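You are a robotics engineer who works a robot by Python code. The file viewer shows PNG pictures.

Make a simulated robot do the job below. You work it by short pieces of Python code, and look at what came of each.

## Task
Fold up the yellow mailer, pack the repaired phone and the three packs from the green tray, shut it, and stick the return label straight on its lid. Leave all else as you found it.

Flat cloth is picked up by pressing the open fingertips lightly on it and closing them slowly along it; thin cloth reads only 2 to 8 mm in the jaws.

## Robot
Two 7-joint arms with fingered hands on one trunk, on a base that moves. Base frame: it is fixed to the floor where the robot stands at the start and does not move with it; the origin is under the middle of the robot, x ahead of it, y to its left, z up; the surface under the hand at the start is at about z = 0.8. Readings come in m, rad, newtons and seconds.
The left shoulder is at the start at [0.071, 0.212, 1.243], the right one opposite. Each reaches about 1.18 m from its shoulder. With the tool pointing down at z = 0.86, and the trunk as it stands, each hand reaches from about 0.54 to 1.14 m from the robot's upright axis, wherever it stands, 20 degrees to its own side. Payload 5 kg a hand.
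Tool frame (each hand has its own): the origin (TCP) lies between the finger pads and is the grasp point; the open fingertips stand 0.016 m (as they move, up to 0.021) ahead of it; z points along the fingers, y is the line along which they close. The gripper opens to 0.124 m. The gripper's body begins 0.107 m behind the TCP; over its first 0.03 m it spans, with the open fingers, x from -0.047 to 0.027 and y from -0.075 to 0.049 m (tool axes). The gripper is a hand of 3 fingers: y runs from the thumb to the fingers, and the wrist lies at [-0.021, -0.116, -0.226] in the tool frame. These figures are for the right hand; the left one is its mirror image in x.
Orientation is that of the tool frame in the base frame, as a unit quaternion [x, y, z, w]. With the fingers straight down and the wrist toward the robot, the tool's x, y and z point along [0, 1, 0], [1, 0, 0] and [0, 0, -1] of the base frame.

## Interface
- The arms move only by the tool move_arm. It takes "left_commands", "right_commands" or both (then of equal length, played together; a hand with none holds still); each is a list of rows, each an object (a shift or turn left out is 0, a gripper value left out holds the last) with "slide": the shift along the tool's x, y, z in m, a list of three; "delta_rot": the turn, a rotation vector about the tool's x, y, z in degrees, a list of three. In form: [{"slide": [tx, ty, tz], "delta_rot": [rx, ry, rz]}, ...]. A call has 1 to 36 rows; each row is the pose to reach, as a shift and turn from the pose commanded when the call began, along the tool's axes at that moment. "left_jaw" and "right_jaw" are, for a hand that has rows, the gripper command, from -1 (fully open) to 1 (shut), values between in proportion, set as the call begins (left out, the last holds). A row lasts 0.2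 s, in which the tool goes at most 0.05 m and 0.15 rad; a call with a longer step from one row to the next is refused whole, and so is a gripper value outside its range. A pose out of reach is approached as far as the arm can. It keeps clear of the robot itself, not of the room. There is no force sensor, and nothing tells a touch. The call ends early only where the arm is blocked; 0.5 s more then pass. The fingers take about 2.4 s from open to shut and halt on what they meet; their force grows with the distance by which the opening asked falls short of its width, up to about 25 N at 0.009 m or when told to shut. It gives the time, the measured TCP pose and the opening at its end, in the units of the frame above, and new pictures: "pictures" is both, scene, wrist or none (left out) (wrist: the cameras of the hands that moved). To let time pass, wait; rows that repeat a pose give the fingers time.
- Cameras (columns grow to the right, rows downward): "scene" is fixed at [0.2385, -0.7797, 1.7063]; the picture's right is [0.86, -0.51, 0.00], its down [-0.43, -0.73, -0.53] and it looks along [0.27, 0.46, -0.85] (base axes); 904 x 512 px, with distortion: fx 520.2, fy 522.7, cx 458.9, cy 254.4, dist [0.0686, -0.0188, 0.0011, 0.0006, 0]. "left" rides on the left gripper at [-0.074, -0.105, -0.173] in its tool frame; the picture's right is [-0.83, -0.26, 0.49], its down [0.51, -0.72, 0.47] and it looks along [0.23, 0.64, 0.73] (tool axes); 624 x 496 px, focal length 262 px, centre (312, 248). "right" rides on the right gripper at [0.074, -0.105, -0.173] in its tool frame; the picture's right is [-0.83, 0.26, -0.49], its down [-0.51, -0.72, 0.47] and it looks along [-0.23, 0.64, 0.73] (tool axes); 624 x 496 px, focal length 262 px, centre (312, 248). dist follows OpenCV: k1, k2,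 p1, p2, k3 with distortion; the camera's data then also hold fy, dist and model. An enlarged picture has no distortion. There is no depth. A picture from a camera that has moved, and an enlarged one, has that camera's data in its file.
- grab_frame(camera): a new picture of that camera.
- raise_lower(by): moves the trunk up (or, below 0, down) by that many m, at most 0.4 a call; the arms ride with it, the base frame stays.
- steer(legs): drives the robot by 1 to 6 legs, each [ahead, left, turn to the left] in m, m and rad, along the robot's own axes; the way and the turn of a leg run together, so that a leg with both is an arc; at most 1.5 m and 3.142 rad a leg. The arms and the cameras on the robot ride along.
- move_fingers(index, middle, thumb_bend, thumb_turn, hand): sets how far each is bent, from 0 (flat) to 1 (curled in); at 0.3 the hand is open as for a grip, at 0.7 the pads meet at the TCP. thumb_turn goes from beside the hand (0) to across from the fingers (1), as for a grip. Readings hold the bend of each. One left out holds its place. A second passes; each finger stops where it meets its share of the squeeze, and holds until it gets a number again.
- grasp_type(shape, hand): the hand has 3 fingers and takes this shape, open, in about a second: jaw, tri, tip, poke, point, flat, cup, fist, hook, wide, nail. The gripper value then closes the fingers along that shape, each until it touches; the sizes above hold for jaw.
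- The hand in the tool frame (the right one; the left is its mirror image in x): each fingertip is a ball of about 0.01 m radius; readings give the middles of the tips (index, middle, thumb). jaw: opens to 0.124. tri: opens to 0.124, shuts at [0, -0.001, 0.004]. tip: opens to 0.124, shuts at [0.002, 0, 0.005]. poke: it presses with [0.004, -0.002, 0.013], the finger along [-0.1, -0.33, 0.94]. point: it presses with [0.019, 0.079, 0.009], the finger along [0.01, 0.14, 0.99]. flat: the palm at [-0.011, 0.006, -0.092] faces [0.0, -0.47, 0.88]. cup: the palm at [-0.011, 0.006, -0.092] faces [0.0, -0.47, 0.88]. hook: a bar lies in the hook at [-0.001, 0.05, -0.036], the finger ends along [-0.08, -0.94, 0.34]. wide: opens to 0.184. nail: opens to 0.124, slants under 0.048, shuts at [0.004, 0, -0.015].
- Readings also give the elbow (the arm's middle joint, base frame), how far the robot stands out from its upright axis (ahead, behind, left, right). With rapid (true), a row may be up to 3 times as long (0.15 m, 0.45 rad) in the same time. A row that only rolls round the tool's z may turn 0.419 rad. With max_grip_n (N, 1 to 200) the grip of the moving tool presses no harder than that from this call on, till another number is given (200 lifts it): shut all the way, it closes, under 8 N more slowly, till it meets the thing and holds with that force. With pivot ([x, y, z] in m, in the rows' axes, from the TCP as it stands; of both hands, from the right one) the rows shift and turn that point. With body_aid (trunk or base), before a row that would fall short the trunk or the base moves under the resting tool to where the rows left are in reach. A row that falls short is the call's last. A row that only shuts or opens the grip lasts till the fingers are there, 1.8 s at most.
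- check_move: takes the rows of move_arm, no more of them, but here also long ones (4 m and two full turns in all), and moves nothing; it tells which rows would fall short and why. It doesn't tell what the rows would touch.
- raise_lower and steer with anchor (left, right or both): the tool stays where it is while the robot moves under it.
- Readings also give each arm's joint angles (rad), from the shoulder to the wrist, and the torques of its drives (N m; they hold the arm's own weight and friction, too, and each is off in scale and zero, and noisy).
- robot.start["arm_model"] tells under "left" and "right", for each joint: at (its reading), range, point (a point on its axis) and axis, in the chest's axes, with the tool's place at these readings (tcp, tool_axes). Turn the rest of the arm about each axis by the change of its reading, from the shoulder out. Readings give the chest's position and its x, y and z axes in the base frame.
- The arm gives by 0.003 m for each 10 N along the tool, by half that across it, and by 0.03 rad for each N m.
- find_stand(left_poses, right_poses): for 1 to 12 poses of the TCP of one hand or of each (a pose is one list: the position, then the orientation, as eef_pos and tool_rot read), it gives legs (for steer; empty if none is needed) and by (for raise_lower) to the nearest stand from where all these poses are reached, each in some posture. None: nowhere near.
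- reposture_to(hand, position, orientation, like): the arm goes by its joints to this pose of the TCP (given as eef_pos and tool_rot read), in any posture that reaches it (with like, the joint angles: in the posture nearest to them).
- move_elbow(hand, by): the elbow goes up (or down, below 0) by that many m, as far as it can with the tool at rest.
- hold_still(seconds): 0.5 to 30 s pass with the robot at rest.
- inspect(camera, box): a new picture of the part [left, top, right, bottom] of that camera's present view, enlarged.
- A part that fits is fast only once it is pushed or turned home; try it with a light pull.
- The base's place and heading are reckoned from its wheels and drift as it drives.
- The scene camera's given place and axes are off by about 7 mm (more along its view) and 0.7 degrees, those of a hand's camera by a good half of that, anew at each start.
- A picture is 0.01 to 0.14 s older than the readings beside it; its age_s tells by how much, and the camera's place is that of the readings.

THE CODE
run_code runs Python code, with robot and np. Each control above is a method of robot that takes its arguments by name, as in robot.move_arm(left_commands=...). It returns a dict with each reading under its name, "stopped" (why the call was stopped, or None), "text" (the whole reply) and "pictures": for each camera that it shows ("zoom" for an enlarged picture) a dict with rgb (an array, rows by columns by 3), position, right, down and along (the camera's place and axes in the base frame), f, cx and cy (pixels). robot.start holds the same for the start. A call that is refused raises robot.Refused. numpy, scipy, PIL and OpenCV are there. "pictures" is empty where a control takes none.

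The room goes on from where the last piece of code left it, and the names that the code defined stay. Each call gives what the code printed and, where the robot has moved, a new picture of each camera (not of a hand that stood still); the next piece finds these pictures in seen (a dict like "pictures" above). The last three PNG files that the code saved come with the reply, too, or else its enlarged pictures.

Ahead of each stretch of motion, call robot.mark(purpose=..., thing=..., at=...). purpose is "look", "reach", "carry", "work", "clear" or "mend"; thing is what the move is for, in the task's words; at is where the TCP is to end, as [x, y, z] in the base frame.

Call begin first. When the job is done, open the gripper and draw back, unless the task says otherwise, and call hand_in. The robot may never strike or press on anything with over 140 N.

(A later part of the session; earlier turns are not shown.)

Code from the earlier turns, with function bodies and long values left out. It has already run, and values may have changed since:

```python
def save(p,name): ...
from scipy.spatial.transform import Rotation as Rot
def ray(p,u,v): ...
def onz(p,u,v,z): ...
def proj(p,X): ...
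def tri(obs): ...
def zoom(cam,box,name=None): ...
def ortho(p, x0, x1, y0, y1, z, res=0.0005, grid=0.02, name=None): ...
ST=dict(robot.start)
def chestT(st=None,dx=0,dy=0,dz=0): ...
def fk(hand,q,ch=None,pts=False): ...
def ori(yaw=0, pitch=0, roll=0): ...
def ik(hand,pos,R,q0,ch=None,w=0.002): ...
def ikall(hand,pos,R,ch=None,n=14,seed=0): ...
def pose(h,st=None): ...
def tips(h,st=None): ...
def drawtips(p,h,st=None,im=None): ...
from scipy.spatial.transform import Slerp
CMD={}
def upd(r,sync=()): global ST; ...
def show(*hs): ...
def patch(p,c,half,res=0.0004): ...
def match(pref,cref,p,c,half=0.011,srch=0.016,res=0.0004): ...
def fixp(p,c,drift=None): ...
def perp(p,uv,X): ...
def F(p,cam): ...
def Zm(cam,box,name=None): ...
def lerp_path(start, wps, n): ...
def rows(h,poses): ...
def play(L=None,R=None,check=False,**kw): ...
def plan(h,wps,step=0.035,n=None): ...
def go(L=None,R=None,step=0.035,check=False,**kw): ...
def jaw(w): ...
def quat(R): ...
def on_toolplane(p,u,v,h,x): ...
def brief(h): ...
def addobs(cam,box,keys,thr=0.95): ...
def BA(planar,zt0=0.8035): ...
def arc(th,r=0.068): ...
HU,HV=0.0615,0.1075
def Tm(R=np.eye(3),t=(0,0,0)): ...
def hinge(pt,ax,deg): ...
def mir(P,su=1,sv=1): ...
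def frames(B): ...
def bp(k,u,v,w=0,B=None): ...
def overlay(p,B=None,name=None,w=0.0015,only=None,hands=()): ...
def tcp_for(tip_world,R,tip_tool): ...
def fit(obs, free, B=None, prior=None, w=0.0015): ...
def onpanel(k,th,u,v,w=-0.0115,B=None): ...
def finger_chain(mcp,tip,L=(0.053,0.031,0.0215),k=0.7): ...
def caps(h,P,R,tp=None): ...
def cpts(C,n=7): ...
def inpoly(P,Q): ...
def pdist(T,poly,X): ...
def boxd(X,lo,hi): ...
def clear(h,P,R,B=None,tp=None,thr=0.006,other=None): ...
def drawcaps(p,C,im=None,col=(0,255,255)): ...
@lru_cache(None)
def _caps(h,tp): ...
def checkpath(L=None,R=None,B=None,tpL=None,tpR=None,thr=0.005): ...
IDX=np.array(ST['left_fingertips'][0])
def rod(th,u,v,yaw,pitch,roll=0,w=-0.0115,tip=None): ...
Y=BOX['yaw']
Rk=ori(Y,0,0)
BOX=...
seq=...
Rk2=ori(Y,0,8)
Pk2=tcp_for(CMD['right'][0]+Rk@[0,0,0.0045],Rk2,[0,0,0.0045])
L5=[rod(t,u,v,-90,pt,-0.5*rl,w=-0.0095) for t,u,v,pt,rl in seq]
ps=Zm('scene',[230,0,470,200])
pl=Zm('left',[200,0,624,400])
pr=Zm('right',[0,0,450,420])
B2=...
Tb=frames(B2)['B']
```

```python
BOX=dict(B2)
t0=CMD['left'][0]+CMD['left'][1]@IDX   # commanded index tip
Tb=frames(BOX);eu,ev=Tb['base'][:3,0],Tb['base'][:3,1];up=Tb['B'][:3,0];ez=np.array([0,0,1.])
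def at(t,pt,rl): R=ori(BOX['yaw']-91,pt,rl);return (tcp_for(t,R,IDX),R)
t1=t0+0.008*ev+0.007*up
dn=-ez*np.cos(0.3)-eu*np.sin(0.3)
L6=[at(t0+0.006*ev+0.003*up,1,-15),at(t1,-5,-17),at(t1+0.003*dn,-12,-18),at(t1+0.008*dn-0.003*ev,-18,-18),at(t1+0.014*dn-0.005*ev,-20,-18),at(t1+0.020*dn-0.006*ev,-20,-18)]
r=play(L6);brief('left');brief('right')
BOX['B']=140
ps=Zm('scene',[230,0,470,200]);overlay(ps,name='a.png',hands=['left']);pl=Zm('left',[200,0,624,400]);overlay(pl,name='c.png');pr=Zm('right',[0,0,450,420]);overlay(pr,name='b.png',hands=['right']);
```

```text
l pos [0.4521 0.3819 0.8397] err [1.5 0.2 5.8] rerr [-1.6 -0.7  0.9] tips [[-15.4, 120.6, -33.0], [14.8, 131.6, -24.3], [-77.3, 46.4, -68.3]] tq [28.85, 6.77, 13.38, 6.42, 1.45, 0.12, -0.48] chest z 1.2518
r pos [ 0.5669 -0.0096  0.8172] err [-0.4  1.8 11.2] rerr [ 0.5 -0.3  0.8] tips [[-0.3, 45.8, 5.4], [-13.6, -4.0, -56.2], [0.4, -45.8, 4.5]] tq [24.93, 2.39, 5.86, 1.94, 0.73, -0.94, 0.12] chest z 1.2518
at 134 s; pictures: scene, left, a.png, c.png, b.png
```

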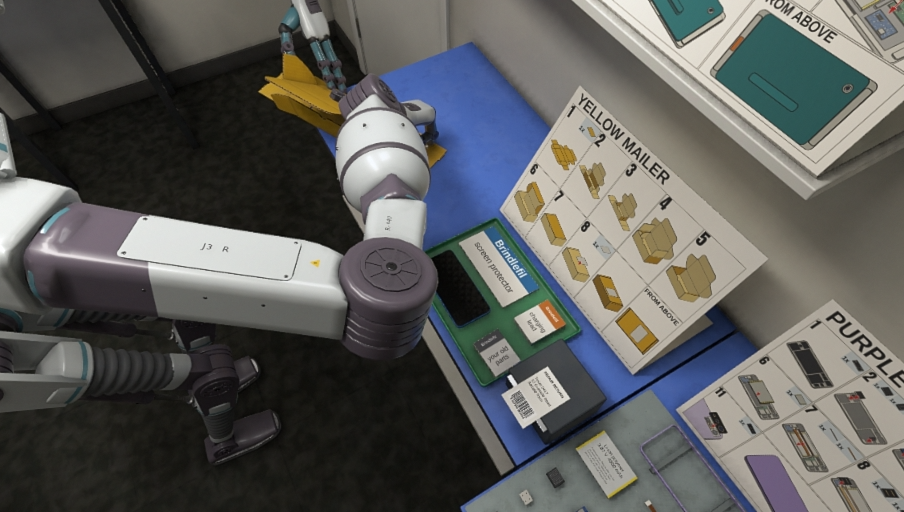

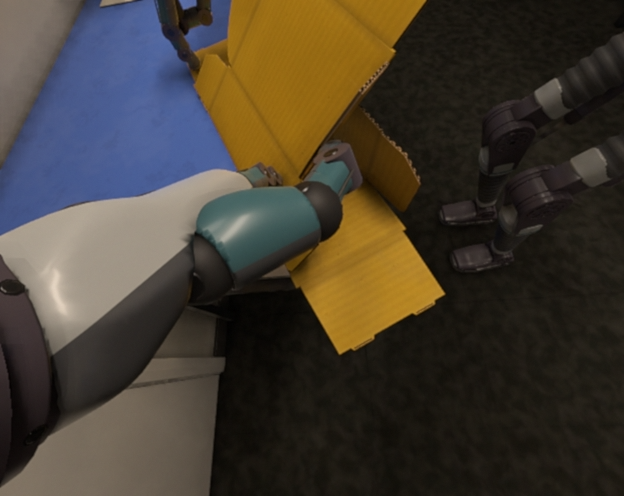

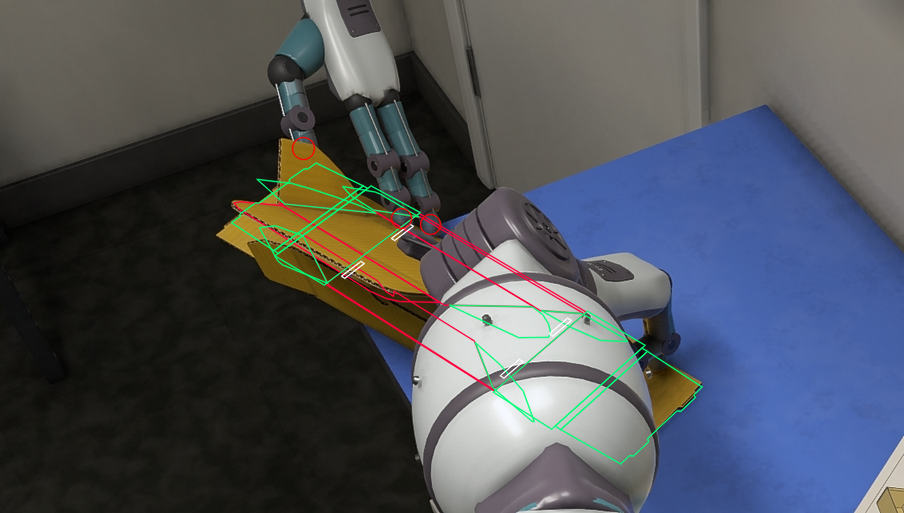

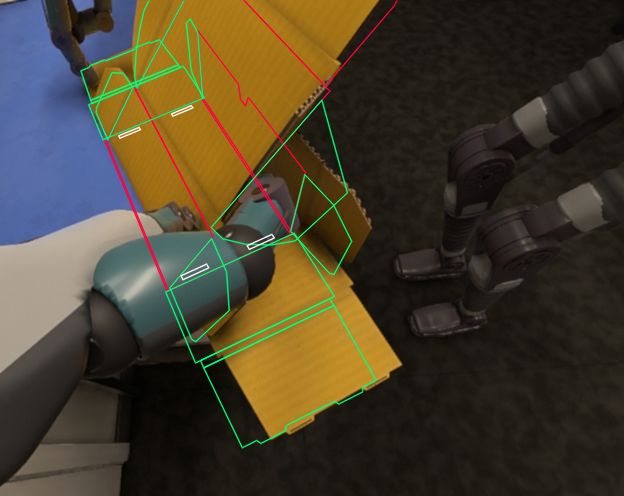

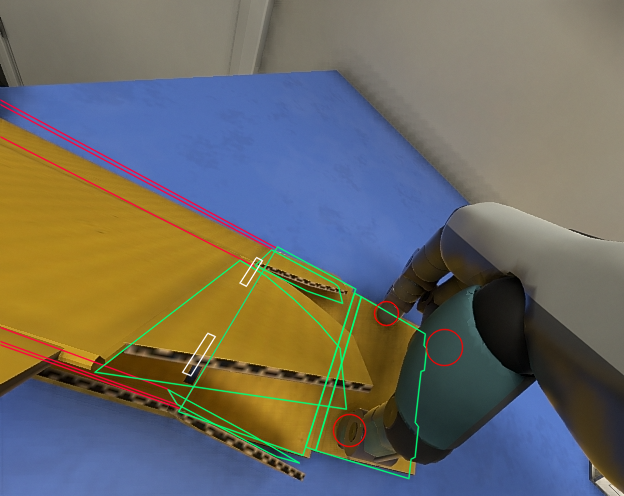

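```python
B2=fit([(ps,'iR',0.0555,-0.2485,699,382),(ps,'iL',-0.0555,0.2485,216,236),(pl,'iL',-0.0555,0.2485,403,365),(pl,'iL',0.0555,0.2485,272,438),(pl,'oL',-0.063,0.1765,353,287),(pr,'iR',-0.0555,-0.2485,416,474),(pr,'dR',0.2215,-0.156,372,387,0),(pr,'lid',0.2485,-0.0975,99,364,0),(pl,'lid',0.2485,0.0975,340,64,0),(ps,'dL',0.2215,0.156,281,140,0),(ps,'dL',0.181,0.156,316,146,0),(pr,'B',0.1295,-0.105,262,262,0)],['x','y','yaw','B','oL','lid','dL'],{**BOX,'B':137,'dL':-45})
for k in('B','dL'):
    Tb=frames(B2)[k];print(k,[(np.linalg.inv(Tb)@np.r_[t,1])[:3] for t in tips('left')])
overlay(pl,B2,name='c.png',hands=['left']);overlay(ps,B2,name='a.png',hands=['left']);overlay(pr,B2,name='b.png');show('left')
```

```text
{'x': 0.4824, 'y': 0.1721, 'yaw': 24.8323, 'B': 137.743, 'oL': -2.9243, 'lid': 0.5464, 'dL': -53.72} res mm [1.9 1.2 3.1 1.  3.3 2.6 1.3 0.4 1.4 4.  3.2 5.3]
B [array([ 0.1047,  0.0798, -0.0094]), array([ 0.0728,  0.0703, -0.0108]), array([ 0.1811,  0.1424, -0.0379])]
dL [array([ 0.1046,  0.0944, -0.0196]), array([ 0.0727,  0.0897, -0.028 ]), array([0.1808, 0.155 , 0.0135])]
left pos [0.4521 0.3819 0.8397] err mm [1.5 0.2 5.8] rot err [-1.6 -0.7  0.9] gap 0.0867 bend [0.0, 0.0, 0.88, 0.01]
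   tips [[0.4815, 0.2594, 0.8385], [0.5077, 0.2612, 0.8181], [0.4215, 0.3001, 0.9115]] 
   tool tips [[-0.0154, 0.1206, -0.033], [0.0148, 0.1316, -0.0243], [-0.0773, 0.0464, -0.0683]] 
   q [1.388, 1.117, -1.072, 1.658, 1.745, -1.456, -0.712] tq [28.85, 6.77, 13.38, 6.42, 1.45, 0.12, -0.48] elbow [0.1249, 0.6293, 1.1105]
at 134 s; pictures: c.png, a.png, b.png
```

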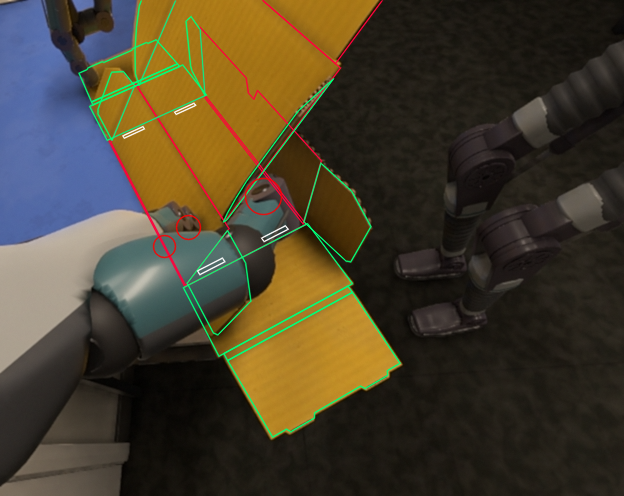

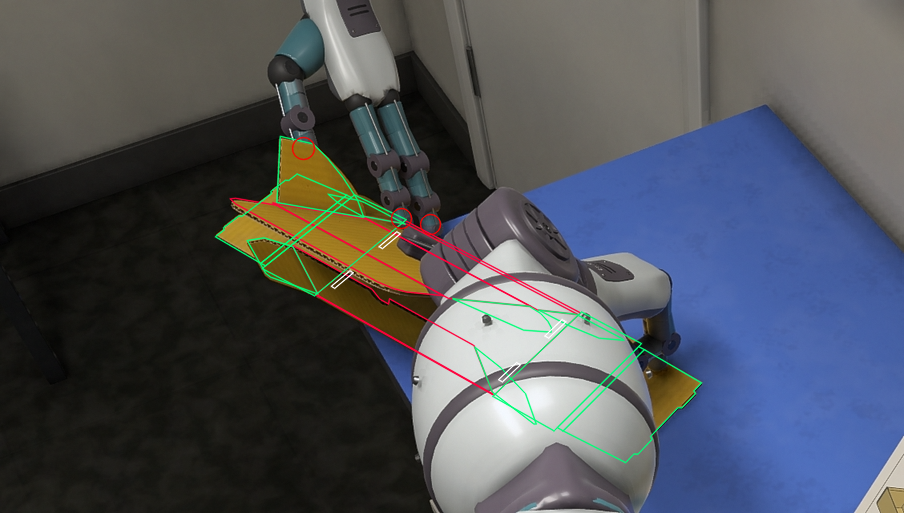

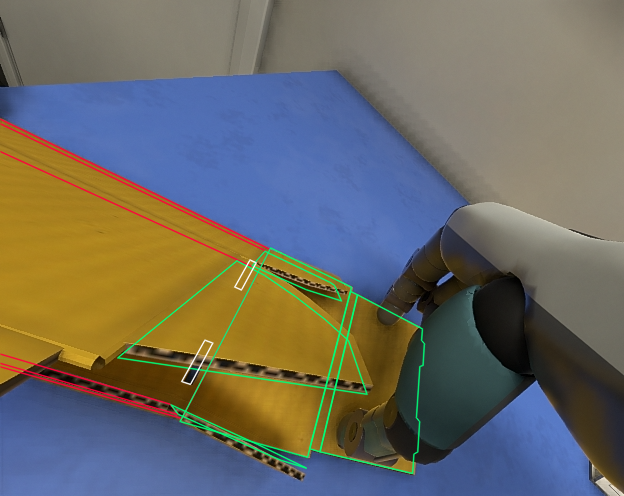

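```python
BOX=dict(B2);TB=frames(BOX)['B'];eu,ev=frames(BOX)['base'][:3,0],frames(BOX)['base'][:3,1]
up,nrm=TB[:3,0],TB[:3,2]
Rc=CMD['left'][1];t0=CMD['left'][0]+Rc@IDX
THF=np.array([-0.054,0.051,-0.059]);MID=np.array([0.0148,0.1316,-0.0243])
def inB(X): return (np.linalg.inv(TB)@np.r_[X,1])[:3]
print('cmd idx',inB(t0))
def rr(a,b): return Rot.from_rotvec(ev*np.radians(b)).as_matrix()@Rot.from_rotvec(nrm*np.radians(a)).as_matrix()@Rc
for a,b in((0,0),(22,0),(-22,0),(22,10),(22,-10)):
    R=rr(a,b);print(a,b,'thumb',(TB[:3,:3].T@R@(THF-IDX)),'mid',(TB[:3,:3].T@R@(MID-IDX)))
```

```text
cmd idx [0.1    0.0847 0.0013]
0 0 thumb [ 0.0523  0.0543 -0.0319] mid [-0.0314 -0.0133 -0.0025]
22 0 thumb [ 0.0281  0.07   -0.0319] mid [-0.0241 -0.0241 -0.0025]
-22 0 thumb [ 0.0689  0.0308 -0.0319] mid [-0.0341 -0.0005 -0.0025]
22 10 thumb [ 0.0222  0.07   -0.0363] mid [-0.0242 -0.0241  0.0017]
22 -10 thumb [ 0.0333  0.07   -0.0265] mid [-0.0233 -0.0241 -0.0067]
at 134 s; pictures: none, as the robot has not moved
```

```python
def rb(th,u,v,a,b,w=-0.0095): R=rr(a,b);return (tcp_for(onpanel('B',th,u,v,w),R,IDX),R)
L7=[rb(141,0.104,0.087,6,-2),rb(132,0.109,0.090,12,-4),rb(124,0.117,0.091,18,-6),rb(120,0.126,0.090,24,-8),rb(126,0.128,0.087,24,-9),rb(135,0.126,0.085,24,-10),rb(144,0.124,0.085,24,-10),rb(152,0.122,0.085,24,-10),rb(158,0.121,0.085,24,-10)]
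for p,R in L7: print(clear('left',p,R,{**BOX,'dL':-20},[IDX,MID,THF],thr=0.002))
robot.mark(purpose='work',thing='yellow mailer back wall',at=L7[-1][0].tolist())
r=play(L7,[(CMD['right'][0]-[0,0,0.003],Rk)]);brief('left');brief('right')
BOX['B']=145;BOX['dL']=-20
ps=Zm('scene',[230,0,470,200]);overlay(ps,name='a.png',hands=['left']);pl=Zm('left',[200,0,624,400]);overlay(pl,name='c.png');pr=Zm('right',[0,80,450,470]);overlay(pr,name='b.png');
```

```text
{'idx3~B': -4.7, 'mid3~B': -1.2}
{}
{}
{}
{}
{'idx3~B': 0.8, 'idx3~lid': 1.4}
{'idx3~B': -9.2, 'mid3~B': -2.6, 'idx3~lid': -6.3}
{'idx2~B': 0.1, 'idx3~B': -11.3, 'mid3~B': -11.0, 'idx2~lid': 0.0, 'idx3~lid': -7.7, 'idx2~dL': 1.8, 'idx3~dL': -0.2}
{'idx2~B': -6.0, 'idx3~B': -11.0, 'mid3~B': -10.9, 'idx2~lid': -6.0, 'idx3~lid': -8.7, 'idx2~dL': -2.8, 'idx3~dL': -2.1}
l pos [0.4737 0.3751 0.8258] err [1.4 1.6 6.3] rerr [-2.7  0.2  0.6] tips [[-14.7, 119.5, -31.7], [14.8, 131.6, -24.3], [-76.4, 45.6, -62.7]] tq [25.8, 5.43, 11.15, 8.74, 1.51, 0.26, -0.46] chest z 1.2514
r pos [ 0.5676 -0.0101  0.8186] err [ 0.3  1.3 15.6] rerr [0.2 0.1 0.8] tips [[0.2, 44.5, 4.2], [-13.6, -4.0, -56.2], [-2.4, -46.8, 3.5]] tq [20.82, 3.23, 4.17, 2.34, 1.4, -0.7, 0.35] chest z 1.2514
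at 137 s; pictures: scene, left, a.png, c.png, b.png
```

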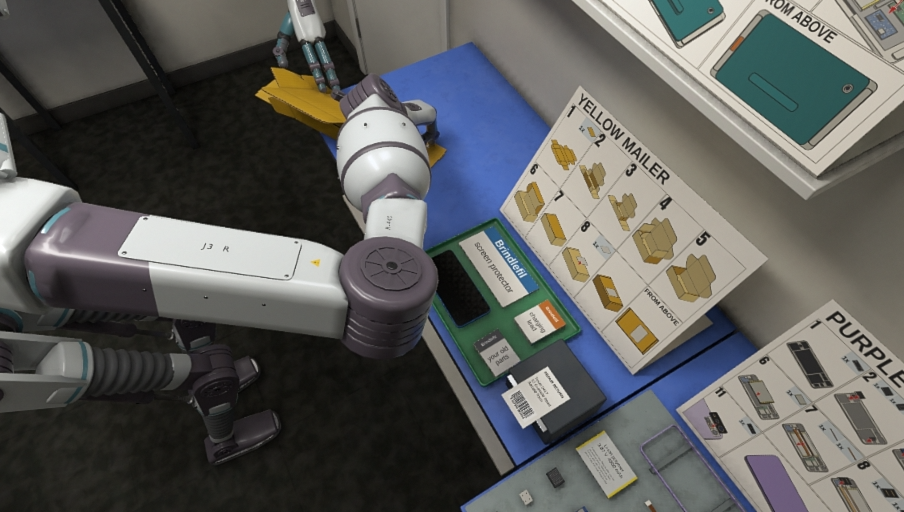

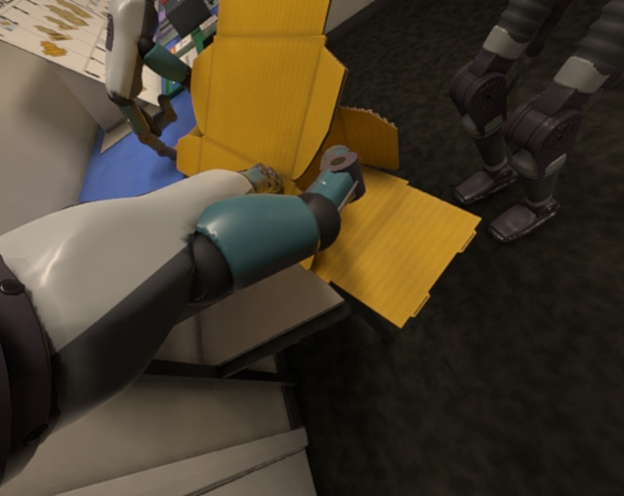

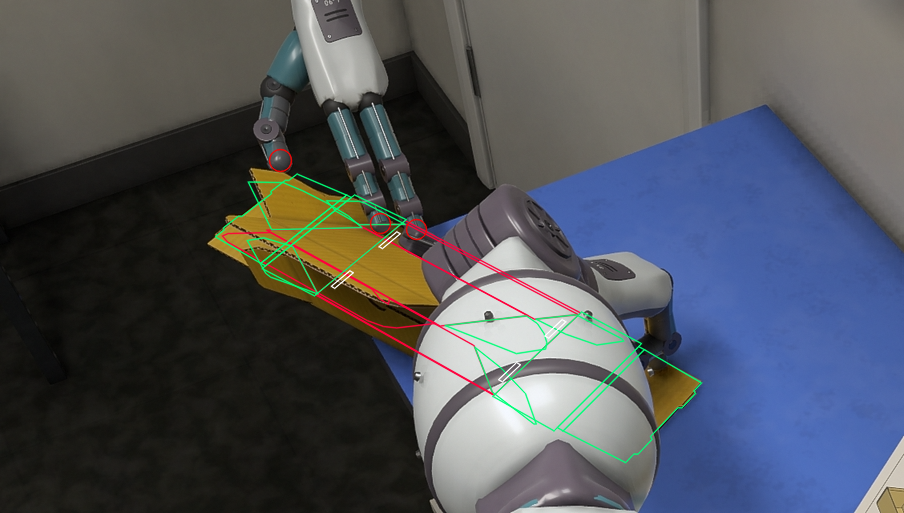

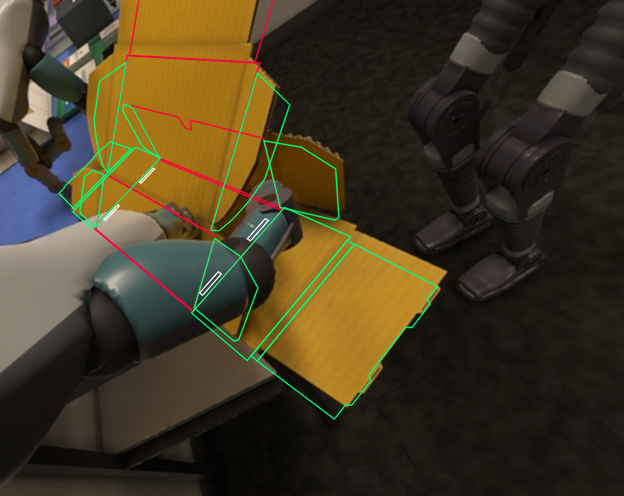

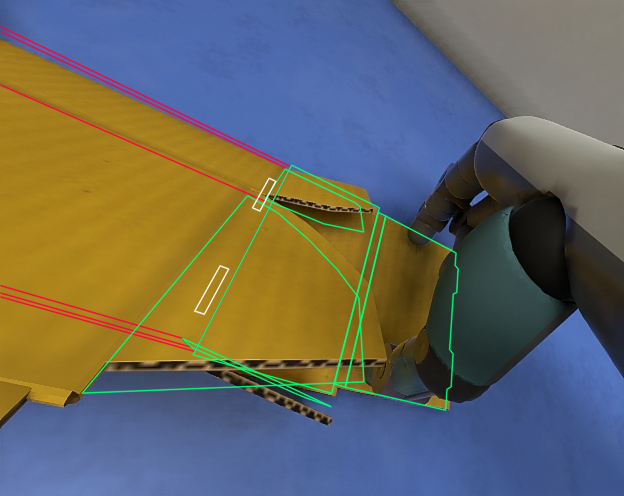

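```python
B2=fit([(ps,'iR',0.0555,-0.2485,699,382),(ps,'iL',-0.0555,0.2485,207,244),(pl,'iL',-0.0555,0.2485,447,272),(pl,'iL',0.0555,0.2485,346,405),(pl,'oL',-0.063,0.1765,356,225),(pr,'iR',-0.0555,-0.2485,449,408),(pr,'dR',0.2215,-0.156,385,362,0),(pr,'lid',0.2485,-0.0975,73,397,0),(pl,'lid',0.2485,0.0975,252,42,0),(pl,'lid',0.2485,-0.0975,116,47,0),(ps,'dL',0.2215,0.156,251,169,0),(pl,'dL',0.2215,0.156,277,82,0),(pr,'B',0.1295,-0.105,272,197,0)],['x','y','yaw','B','oL','lid','dL'],{**BOX,'B':141,'dL':-25})
Tb=frames(B2)['B'];print([(np.linalg.inv(Tb)@np.r_[t,1])[:3] for t in tips('left')])
overlay(pl,B2,name='c.png',hands=['left']);
```

```text
{'x': 0.4771, 'y': 0.1694, 'yaw': 26.2376, 'B': 141.5815, 'oL': -2.8364, 'lid': 0.3796, 'dL': -26.7954} res mm [1.  0.3 1.5 0.8 0.7 1.6 0.4 0.7 1.7 0.6 2.1 1.7 3.4]
[array([ 0.1205,  0.0832, -0.0098]), array([ 0.0976,  0.0601, -0.0139]), array([ 0.1627,  0.1727, -0.0308])]
at 137 s; pictures: c.png
```

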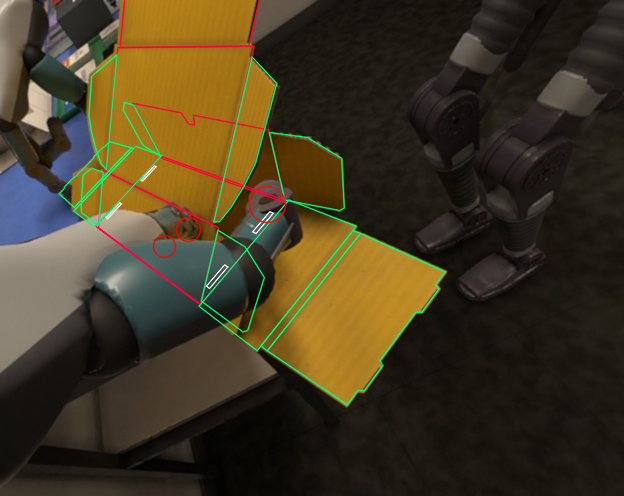

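```python
BOX=dict(B2);TB=frames(BOX)['B'];eu,ev=frames(BOX)['base'][:3,0],frames(BOX)['base'][:3,1]
Rc=CMD['left'][1]
r=play([(CMD['left'][0]+d*(-ez*0.96-eu*0.28),Rc) for d in(0.005,0.009)]);brief('left')
pr=Zm('right',[0,80,450,470]);pl=Zm('left',[200,0,624,400]);overlay(pl,{**BOX,'B':146},name='c.png');overlay(pr,{**BOX,'B':146},name='b.png')
TPL=ST['left_fingertips']
def back(th,fr,v=0.086,w=-0.0105):
    R=Rot.from_rotvec(ev*np.radians(fr*(142-th))).as_matrix()@Rc;return (tcp_for(onpanel('B',th,0.121,v,w),R,IDX),R)
for fr in(0.4,0.6):
    q=ST['left_joint angles']
    for th in(140,125,110,95,80,70):
        p,R=back(th,fr);q,e=ik('left',p,R,q);print(fr,th,round(e,4),q.round(2),clear('left',p,R,{**BOX,'B':max(th,80),'eBL':-15},TPL,thr=0.008))
```

```text
l pos [0.4709 0.3725 0.8183] err [0.9 0.1 7.5] rerr [-3.1  0.2  0.5] tips [[-15.1, 120.2, -33.6], [14.8, 131.6, -24.3], [-76.4, 45.6, -62.7]] tq [24.18, 7.27, 10.1, 6.44, 0.85, 0.32, -0.27] chest z 1.2514
0.4 140 0.0 [ 1.35  1.13 -1.03  1.67  1.79 -1.38 -1.15] {'idx3~B': 0.5, 'mid3~B': 3.6, 'idx3~lid': 1.9}
0.4 125 0.0 [ 1.37  1.07 -1.03  1.55  1.86 -1.47 -1.18] {'idx3~B': 0.1, 'mid3~B': 7.1, 'idx3~lid': 1.5}
0.4 110 0.0 [ 1.4   1.01 -1.03  1.42  1.91 -1.57 -1.21] {'idx3~B': -0.3, 'idx3~lid': 1.0}
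0.4 95 0.0 [ 1.42  0.95 -1.04  1.27  1.96 -1.67 -1.24] {'idx3~B': -0.8, 'idx3~lid': 0.5}
0.4 80 0.0 [ 1.44  0.87 -1.05  1.11  1.99 -1.76 -1.28] {'idx3~B': -1.3, 'idx3~lid': 0.1, 'idx3~dL': 7.4}
0.4 70 0.0 [ 1.46  0.82 -1.06  0.99  2.01 -1.83 -1.31] {}
0.6 140 0.0 [ 1.35  1.12 -1.03  1.66  1.79 -1.38 -1.15] {'idx3~B': 0.5, 'mid3~B': 3.5, 'idx3~lid': 1.9}
0.6 125 0.0 [ 1.37  1.05 -1.03  1.5   1.89 -1.51 -1.19] {'idx3~B': 0.3, 'mid3~B': 5.8, 'idx3~lid': 1.6}
0.6 110 0.0 [ 1.4   0.97 -1.04  1.33  1.97 -1.65 -1.22] {'idx3~B': -0.0, 'idx3~lid': 1.3}
0.6 95 0.0 [ 1.42  0.88 -1.05  1.13  2.03 -1.78 -1.25] {'idx3~B': -0.3, 'idx3~lid': 1.0}
0.6 80 0.0 [ 1.45  0.77 -1.07  0.9   2.07 -1.92 -1.28] {'idx3~B': -0.6, 'idx3~lid': 0.7}
0.6 70 0.0 [ 1.49  0.7  -1.15  0.71  2.14 -2.01 -1.33] {}
at 139 s; pictures: scene, right, left, c.png, b.png
```

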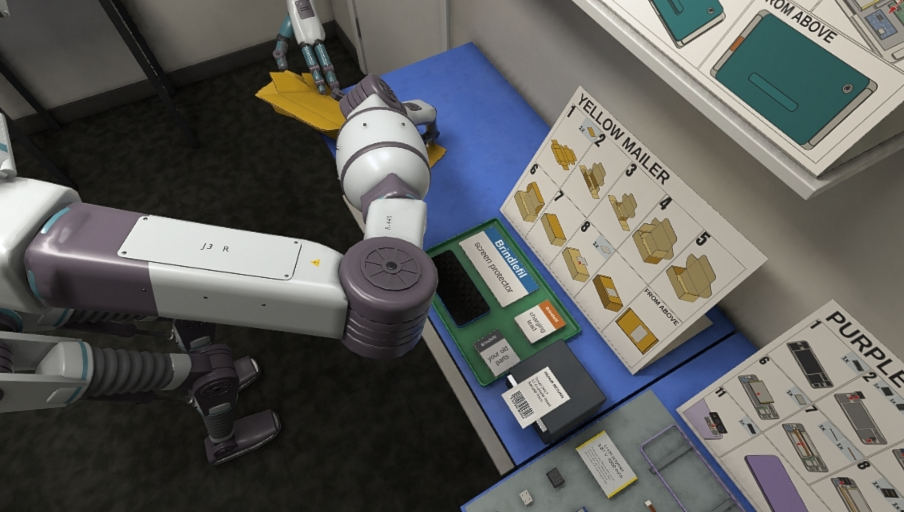

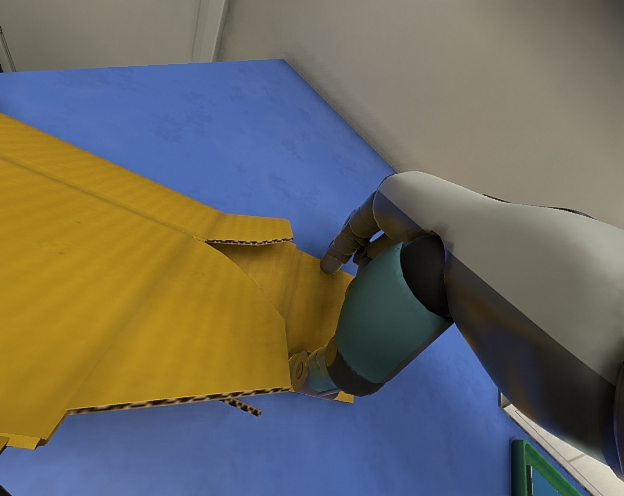

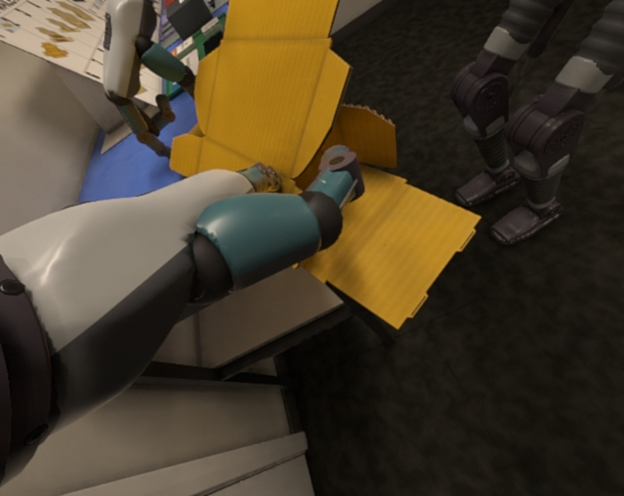

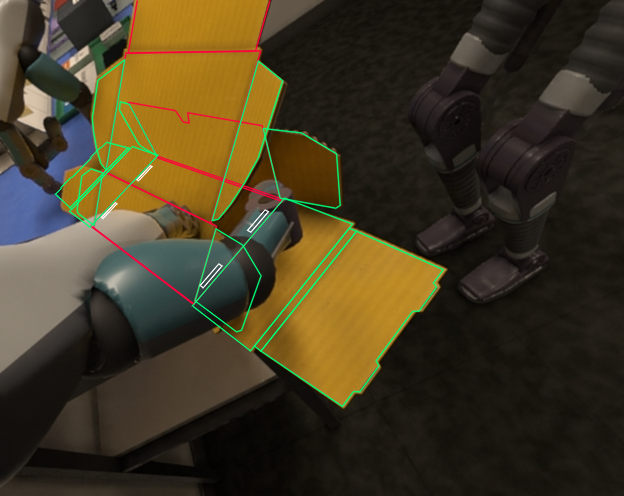

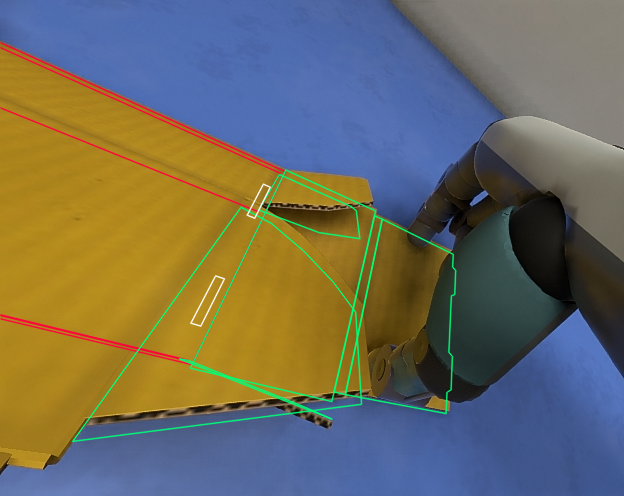

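```python
L8=[back(t,0.4) for t in(150,140,127,113,99,86,75,66)]
robot.mark(purpose='clear',thing='yellow mailer back wall',at=L8[-1][0].tolist())
r=play(L8,[(CMD['right'][0]+[0,0,0.006],Rk)]);brief('left');brief('right')
BOX.update(B=82,eBL=-8,eBR=-8)
ps=Zm('scene',[230,0,470,200]);overlay(ps,name='a.png',hands=['left']);pl=Zm('left',[200,0,624,400]);overlay(pl,name='c.png');pr=Zm('right',[0,0,450,420]);overlay(pr,name='b.png');
```

```text
l pos [0.5267 0.4004 0.8089] err [ 0.8 -0.9  2.8] rerr [ 0.1  0.  -0.2] tips [[-16.7, 119.5, -30.1], [14.8, 131.6, -24.3], [-76.4, 45.6, -62.7]] tq [44.13, 9.64, 13.92, 6.56, 1.92, -0.46, -0.49] chest z 1.2538
r pos [ 0.5686 -0.0113  0.8184] err [1.3 0.1 9.4] rerr [ 0.2 -0.3  0.3] tips [[0.6, 47.9, 5.5], [-13.6, -4.0, -56.2], [0.6, -50.2, 2.8]] tq [28.67, 1.57, 9.06, 3.37, 0.59, -0.27, 0.16] chest z 1.2538
at 141 s; pictures: scene, left, a.png, c.png, b.png
```

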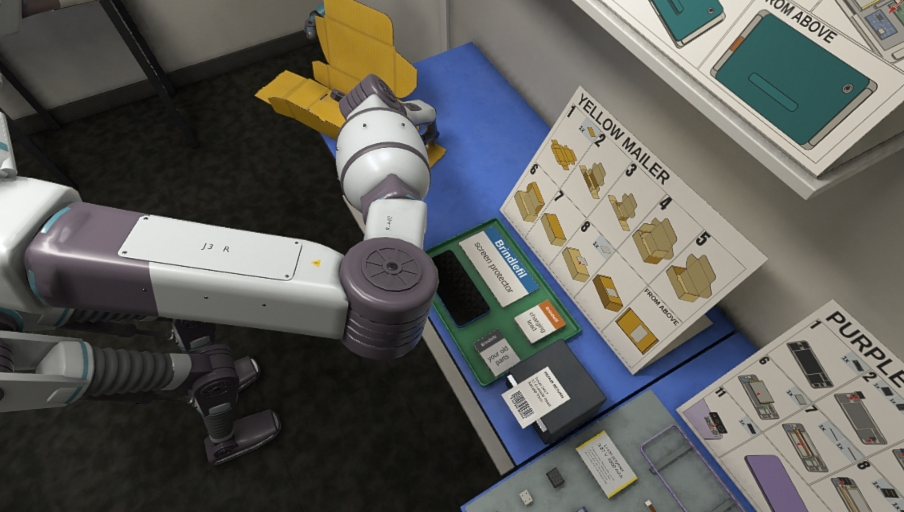

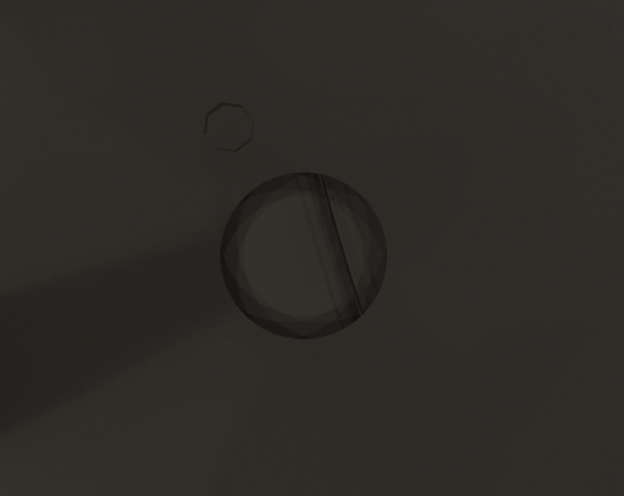

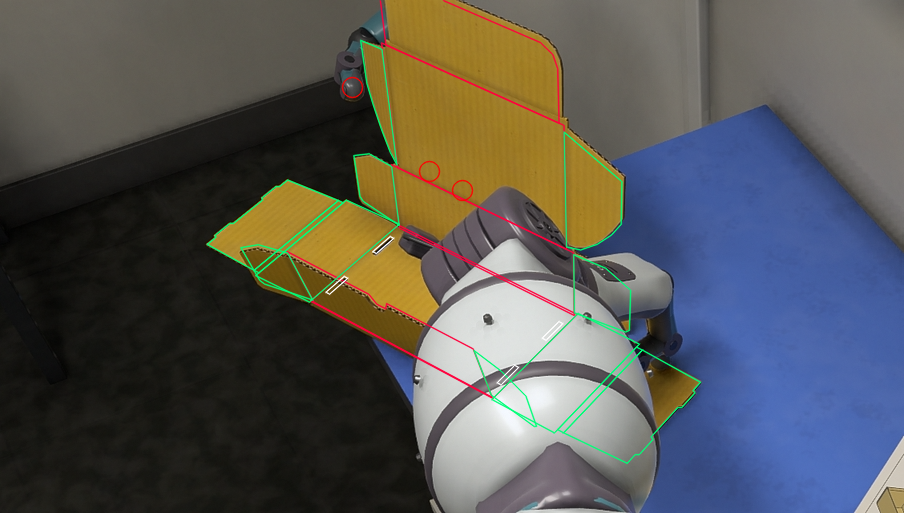

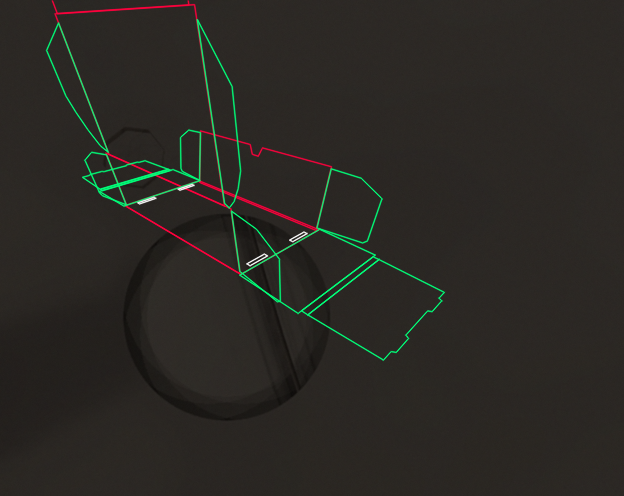

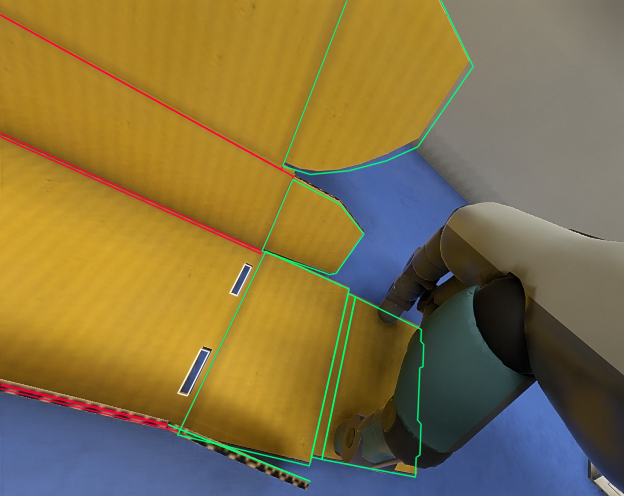

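```python
BOX=fit([(ps,'iR',0.0555,-0.2485,699,382),(ps,'iL',-0.0555,0.2485,207,244),(ps,'iL',0.0555,0.2485,287,180),(ps,'base',0.0325,0.1012,383,246),(ps,'base',-0.0325,0.1012,338,285),(pr,'base',-0.0325,-0.1012,195,372),(pr,'base',0.0325,-0.1012,241,280),(ps,'lid',0.2485,-0.0975,567,120,0),(ps,'dL',0.2215,0.156,361,40,0),(ps,'eBL',0.112,0.162,354,156,0),(pr,'dR',0.2215,-0.156,470,62),(pr,'eBR',0.112,-0.162,364,233)],['x','y','yaw','B','dL','eBL','eBR'])
fT=np.array([0,0.77,0.64]);fT/=np.linalg.norm(fT);pT=np.array([0,-fT[2],fT[1]])
def frame2(a,b):
    a=np.array(a,float);a/=np.linalg.norm(a);b=np.array(b,float);b=b-a*(a@b);b/=np.linalg.norm(b);return np.stack([a,b,np.cross(a,b)],1)
def bdir(u,v,w): return frames(BOX)['base'][:3,:3]@np.array([u,v,w],float)
def paddle(s,slope,head=0,roll=0):
    # s=+1: comes from the left (+v) side; head>0: tips point more ahead (+u)
    a,b=np.radians(slope),np.radians(head)
    d=bdir(np.sin(b)*np.cos(a),-s*np.cos(b)*np.cos(a),-np.sin(a));n=bdir(-np.cos(np.radians(roll)),0,-np.sin(np.radians(roll)))
    return frame2(d,n)@frame2(fT,pT).T
def earpt(k,th,h=0.022,r=0.047,w=-0.0105):
    su=1 if k[1]=='B' else -1;sv=1 if k[2]=='L' else -1
    return onpanel(k,th,su*(HU+h),sv*(0.105+r),w)
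MIDL=np.array([0.0148,0.1316,-0.0243])
def sweep(h,k,ths,Rs,tip,**kw): return [(tcp_for(earpt(k,t,**kw),R,tip),R) for t,R in zip(ths,Rs)]
ths=[-22,-8,8,25,42,59,76,93,110,126,140,151,158]
Rs=[paddle(1,24,-8+16*min(1,max(0,(t-20)/120))) for t in ths]
E1=sweep('left','eBL',ths,Rs,MIDL)
TPL=ST['left_fingertips']
A1=plan('left',[E1[0]],step=0.025)
for p,R in A1: print('A',clear('left',p,R,None,TPL))
q=ST['left_joint angles']
for t,(p,R) in zip(ths,E1):
    q,e=ik('left',p,R,q);print(t,round(e,4),q.round(2),clear('left',p,R,{**BOX,'eBL':max(t,-8)},TPL))
```

```text
{'x': 0.477, 'y': 0.169, 'yaw': 26.2919, 'B': 80.3865, 'dL': -22.7731, 'eBL': -5.694, 'eBR': -7.9441} res mm [1.1 0.5 0.1 1.1 1.4 0.5 0.4 1.9 0.4 0.8 1.3 0.3]
A {}
A {}
A {'th3~dL': 4.1}
A {'th3~dL': 3.0}
A {'th3~dL': 2.8}
A {'th3~dL': 2.8}
A {'th3~dL': 3.3}
A {'th3~dL': 4.1}
A {'th3~dL': 5.5}
A {}
A {}
A {}
A {}
A {}
A {}
A {}
A {}
A {}
A {}
A {'idx3~eBL': 4.3}
-22 0.0 [ 1.19  1.38 -1.23  1.6   2.72 -1.13 -0.21] {'idx3~eBL': 2.7}
-8 0.0 [ 1.18  1.4  -1.23  1.63  2.73 -1.12 -0.22] {'idx2~eBL': 3.9, 'idx3~eBL': -8.4, 'mid3~eBL': -2.4}
8 0.0 [ 1.16  1.43 -1.24  1.66  2.75 -1.1  -0.24] {'idx3~eBL': -8.6, 'mid3~eBL': -1.3}
25 0.0 [ 1.15  1.45 -1.24  1.72  2.76 -1.06 -0.25] {'idx3~eBL': -8.3, 'mid3~eBL': -1.3}
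42 0.0 [ 1.13  1.49 -1.25  1.79  2.78 -0.98 -0.27] {'idx3~eBL': -7.3, 'mid3~eBL': -1.3}
59 0.0 [ 1.12  1.51 -1.26  1.85  2.8  -0.89 -0.29] {'idx3~eBL': -5.7, 'mid3~eBL': -1.3}
76 0.0 [ 1.11  1.52 -1.27  1.91  2.82 -0.81 -0.3 ] {'idx3~eBL': -3.6, 'mid3~eBL': -1.3}
93 0.0 [ 1.1   1.52 -1.27  1.95  2.82 -0.73 -0.3 ] {'idx3~eBL': -1.2, 'mid3~eBL': -1.3}
110 0.0 [ 1.1   1.51 -1.27  1.99  2.82 -0.65 -0.3 ] {'idx3~eBL': 1.4, 'mid3~eBL': -1.3}
126 0.0 [ 1.1   1.5  -1.27  2.01  2.81 -0.58 -0.28] {'idx3~eBL': 3.9, 'mid3~eBL': -1.3}
140 0.0 [ 1.1   1.48 -1.27  2.02  2.8  -0.53 -0.27] {'idx3~eBL': 5.9, 'mid3~eBL': -1.3}
151 0.0 [ 1.11  1.46 -1.27  2.01  2.78 -0.53 -0.24] {'mid3~eBL': -1.3}
158 0.0 [ 1.12  1.45 -1.27  2.    2.77 -0.53 -0.23] {'mid3~eBL': -1.3}
at 141 s; pictures: none, as the robot has not moved
```

```python
Rs=[paddle(1,24,-8+16*min(1,max(0,(t-20)/120)),-13*(1-min(1,max(0,(t-40)/70)))) for t in ths]
E1=sweep('left','eBL',ths,Rs,MIDL)
Rm=Slerp([0,1],Rot.from_matrix([CMD['left'][1],Rs[0]]))(0.45).as_matrix()
A1=plan('left',[(tcp_for(bp('base',0.125,0.125,0.04),Rm,MIDL),Rm),E1[0]],step=0.035)
checkpath(A1,tpL=TPL,thr=0.006)
robot.mark(purpose='work',thing='yellow mailer back left ear',at=E1[-1][0].tolist())
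r=play(A1+E1[1:]);brief('left');brief('right')
BOX['eBL']=158
ps=Zm('scene',[230,0,470,200]);overlay(ps,name='a.png',hands=['left']);pl=Zm('left',[200,0,624,400]);overlay(pl,name='c.png');
```

```text
l pos [0.3557 0.248  0.8729] err [0.7 0.6 0.8] rerr [ 0.1  0.2 -0.1] tips [[-16.7, 119.5, -30.1], [14.9, 130.3, -22.8], [-76.4, 45.6, -62.7]] tq [21.9, 20.56, 15.61, 6.15, 1.45, 0.34, -0.6] chest z 1.2552
r pos [ 0.5689 -0.0108  0.8184] err [1.6 0.6 9.4] rerr [0.3 0.  0.2] tips [[-1.7, 47.3, 5.2], [-13.6, -4.0, -56.2], [1.8, -46.4, 3.7]] tq [28.46, 2.07, 7.64, 4.22, 0.62, -0.77, 0.0] chest z 1.2552
at 147 s; pictures: scene, right, left, a.png, c.png
```

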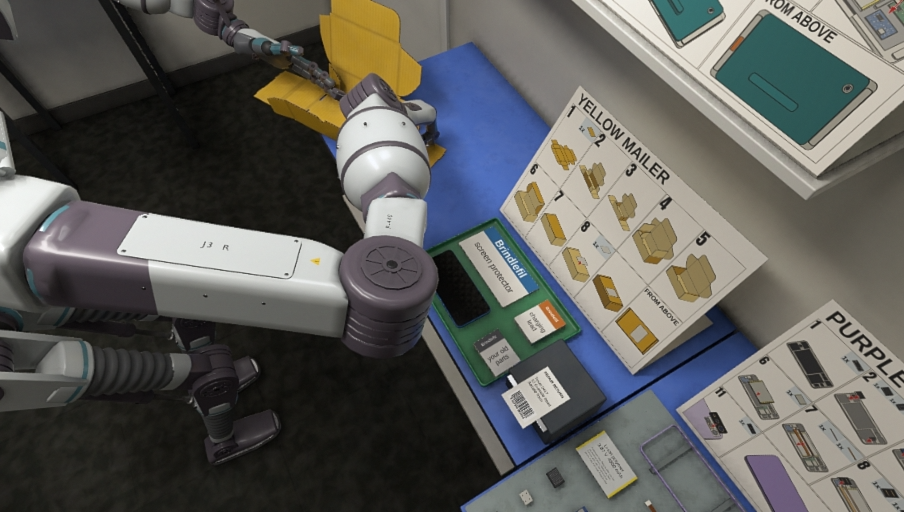

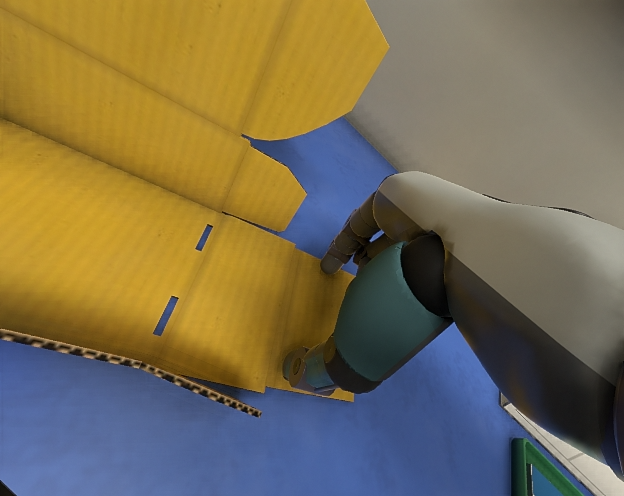

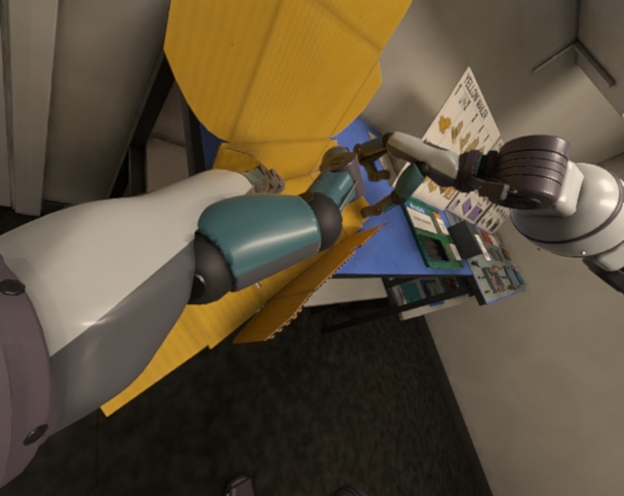

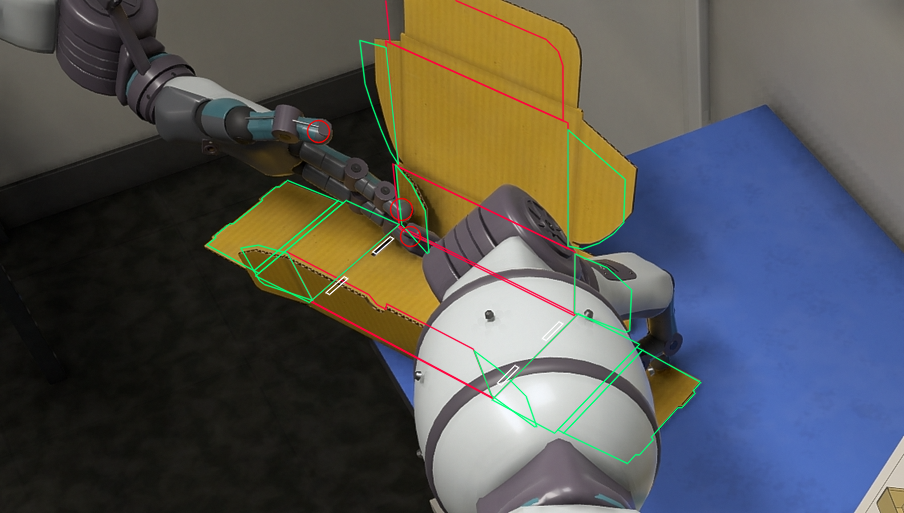

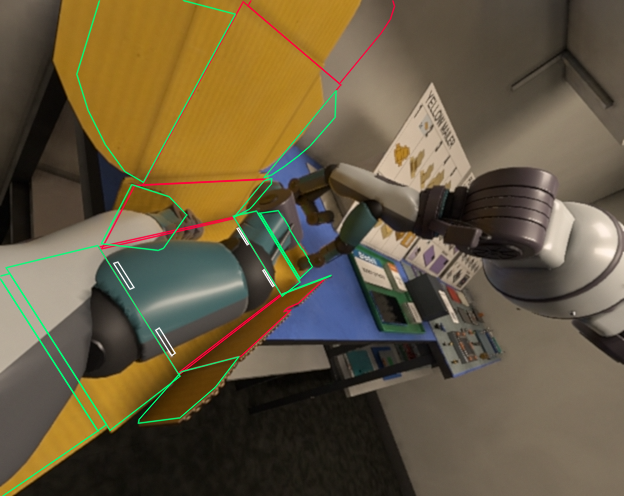

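```python
Rb=Rs[-1]
E2=sweep('left','eBL',[163,150,130,110,90,72],[Rb]*6,MIDL)
r=play(E2);brief('left')
BOX['eBL']=92
ps=Zm('scene',[270,20,390,130]);overlay(ps,name='a.png',hands=['left']);pl=Zm('left',[150,80,400,330]);overlay(pl,name='c.png');
```

```text
l pos [0.3155 0.2983 0.8757] err [ 1.4 -0.5  0.7] rerr [ 0.3 -0.1  0. ] tips [[-16.7, 119.5, -30.1], [15.0, 130.1, -24.3], [-76.4, 45.6, -62.7]] tq [18.8, 23.07, 15.73, 5.94, 1.38, -0.28, -0.62] chest z 1.2552
at 151 s; pictures: scene, right, left, a.png, c.png
```

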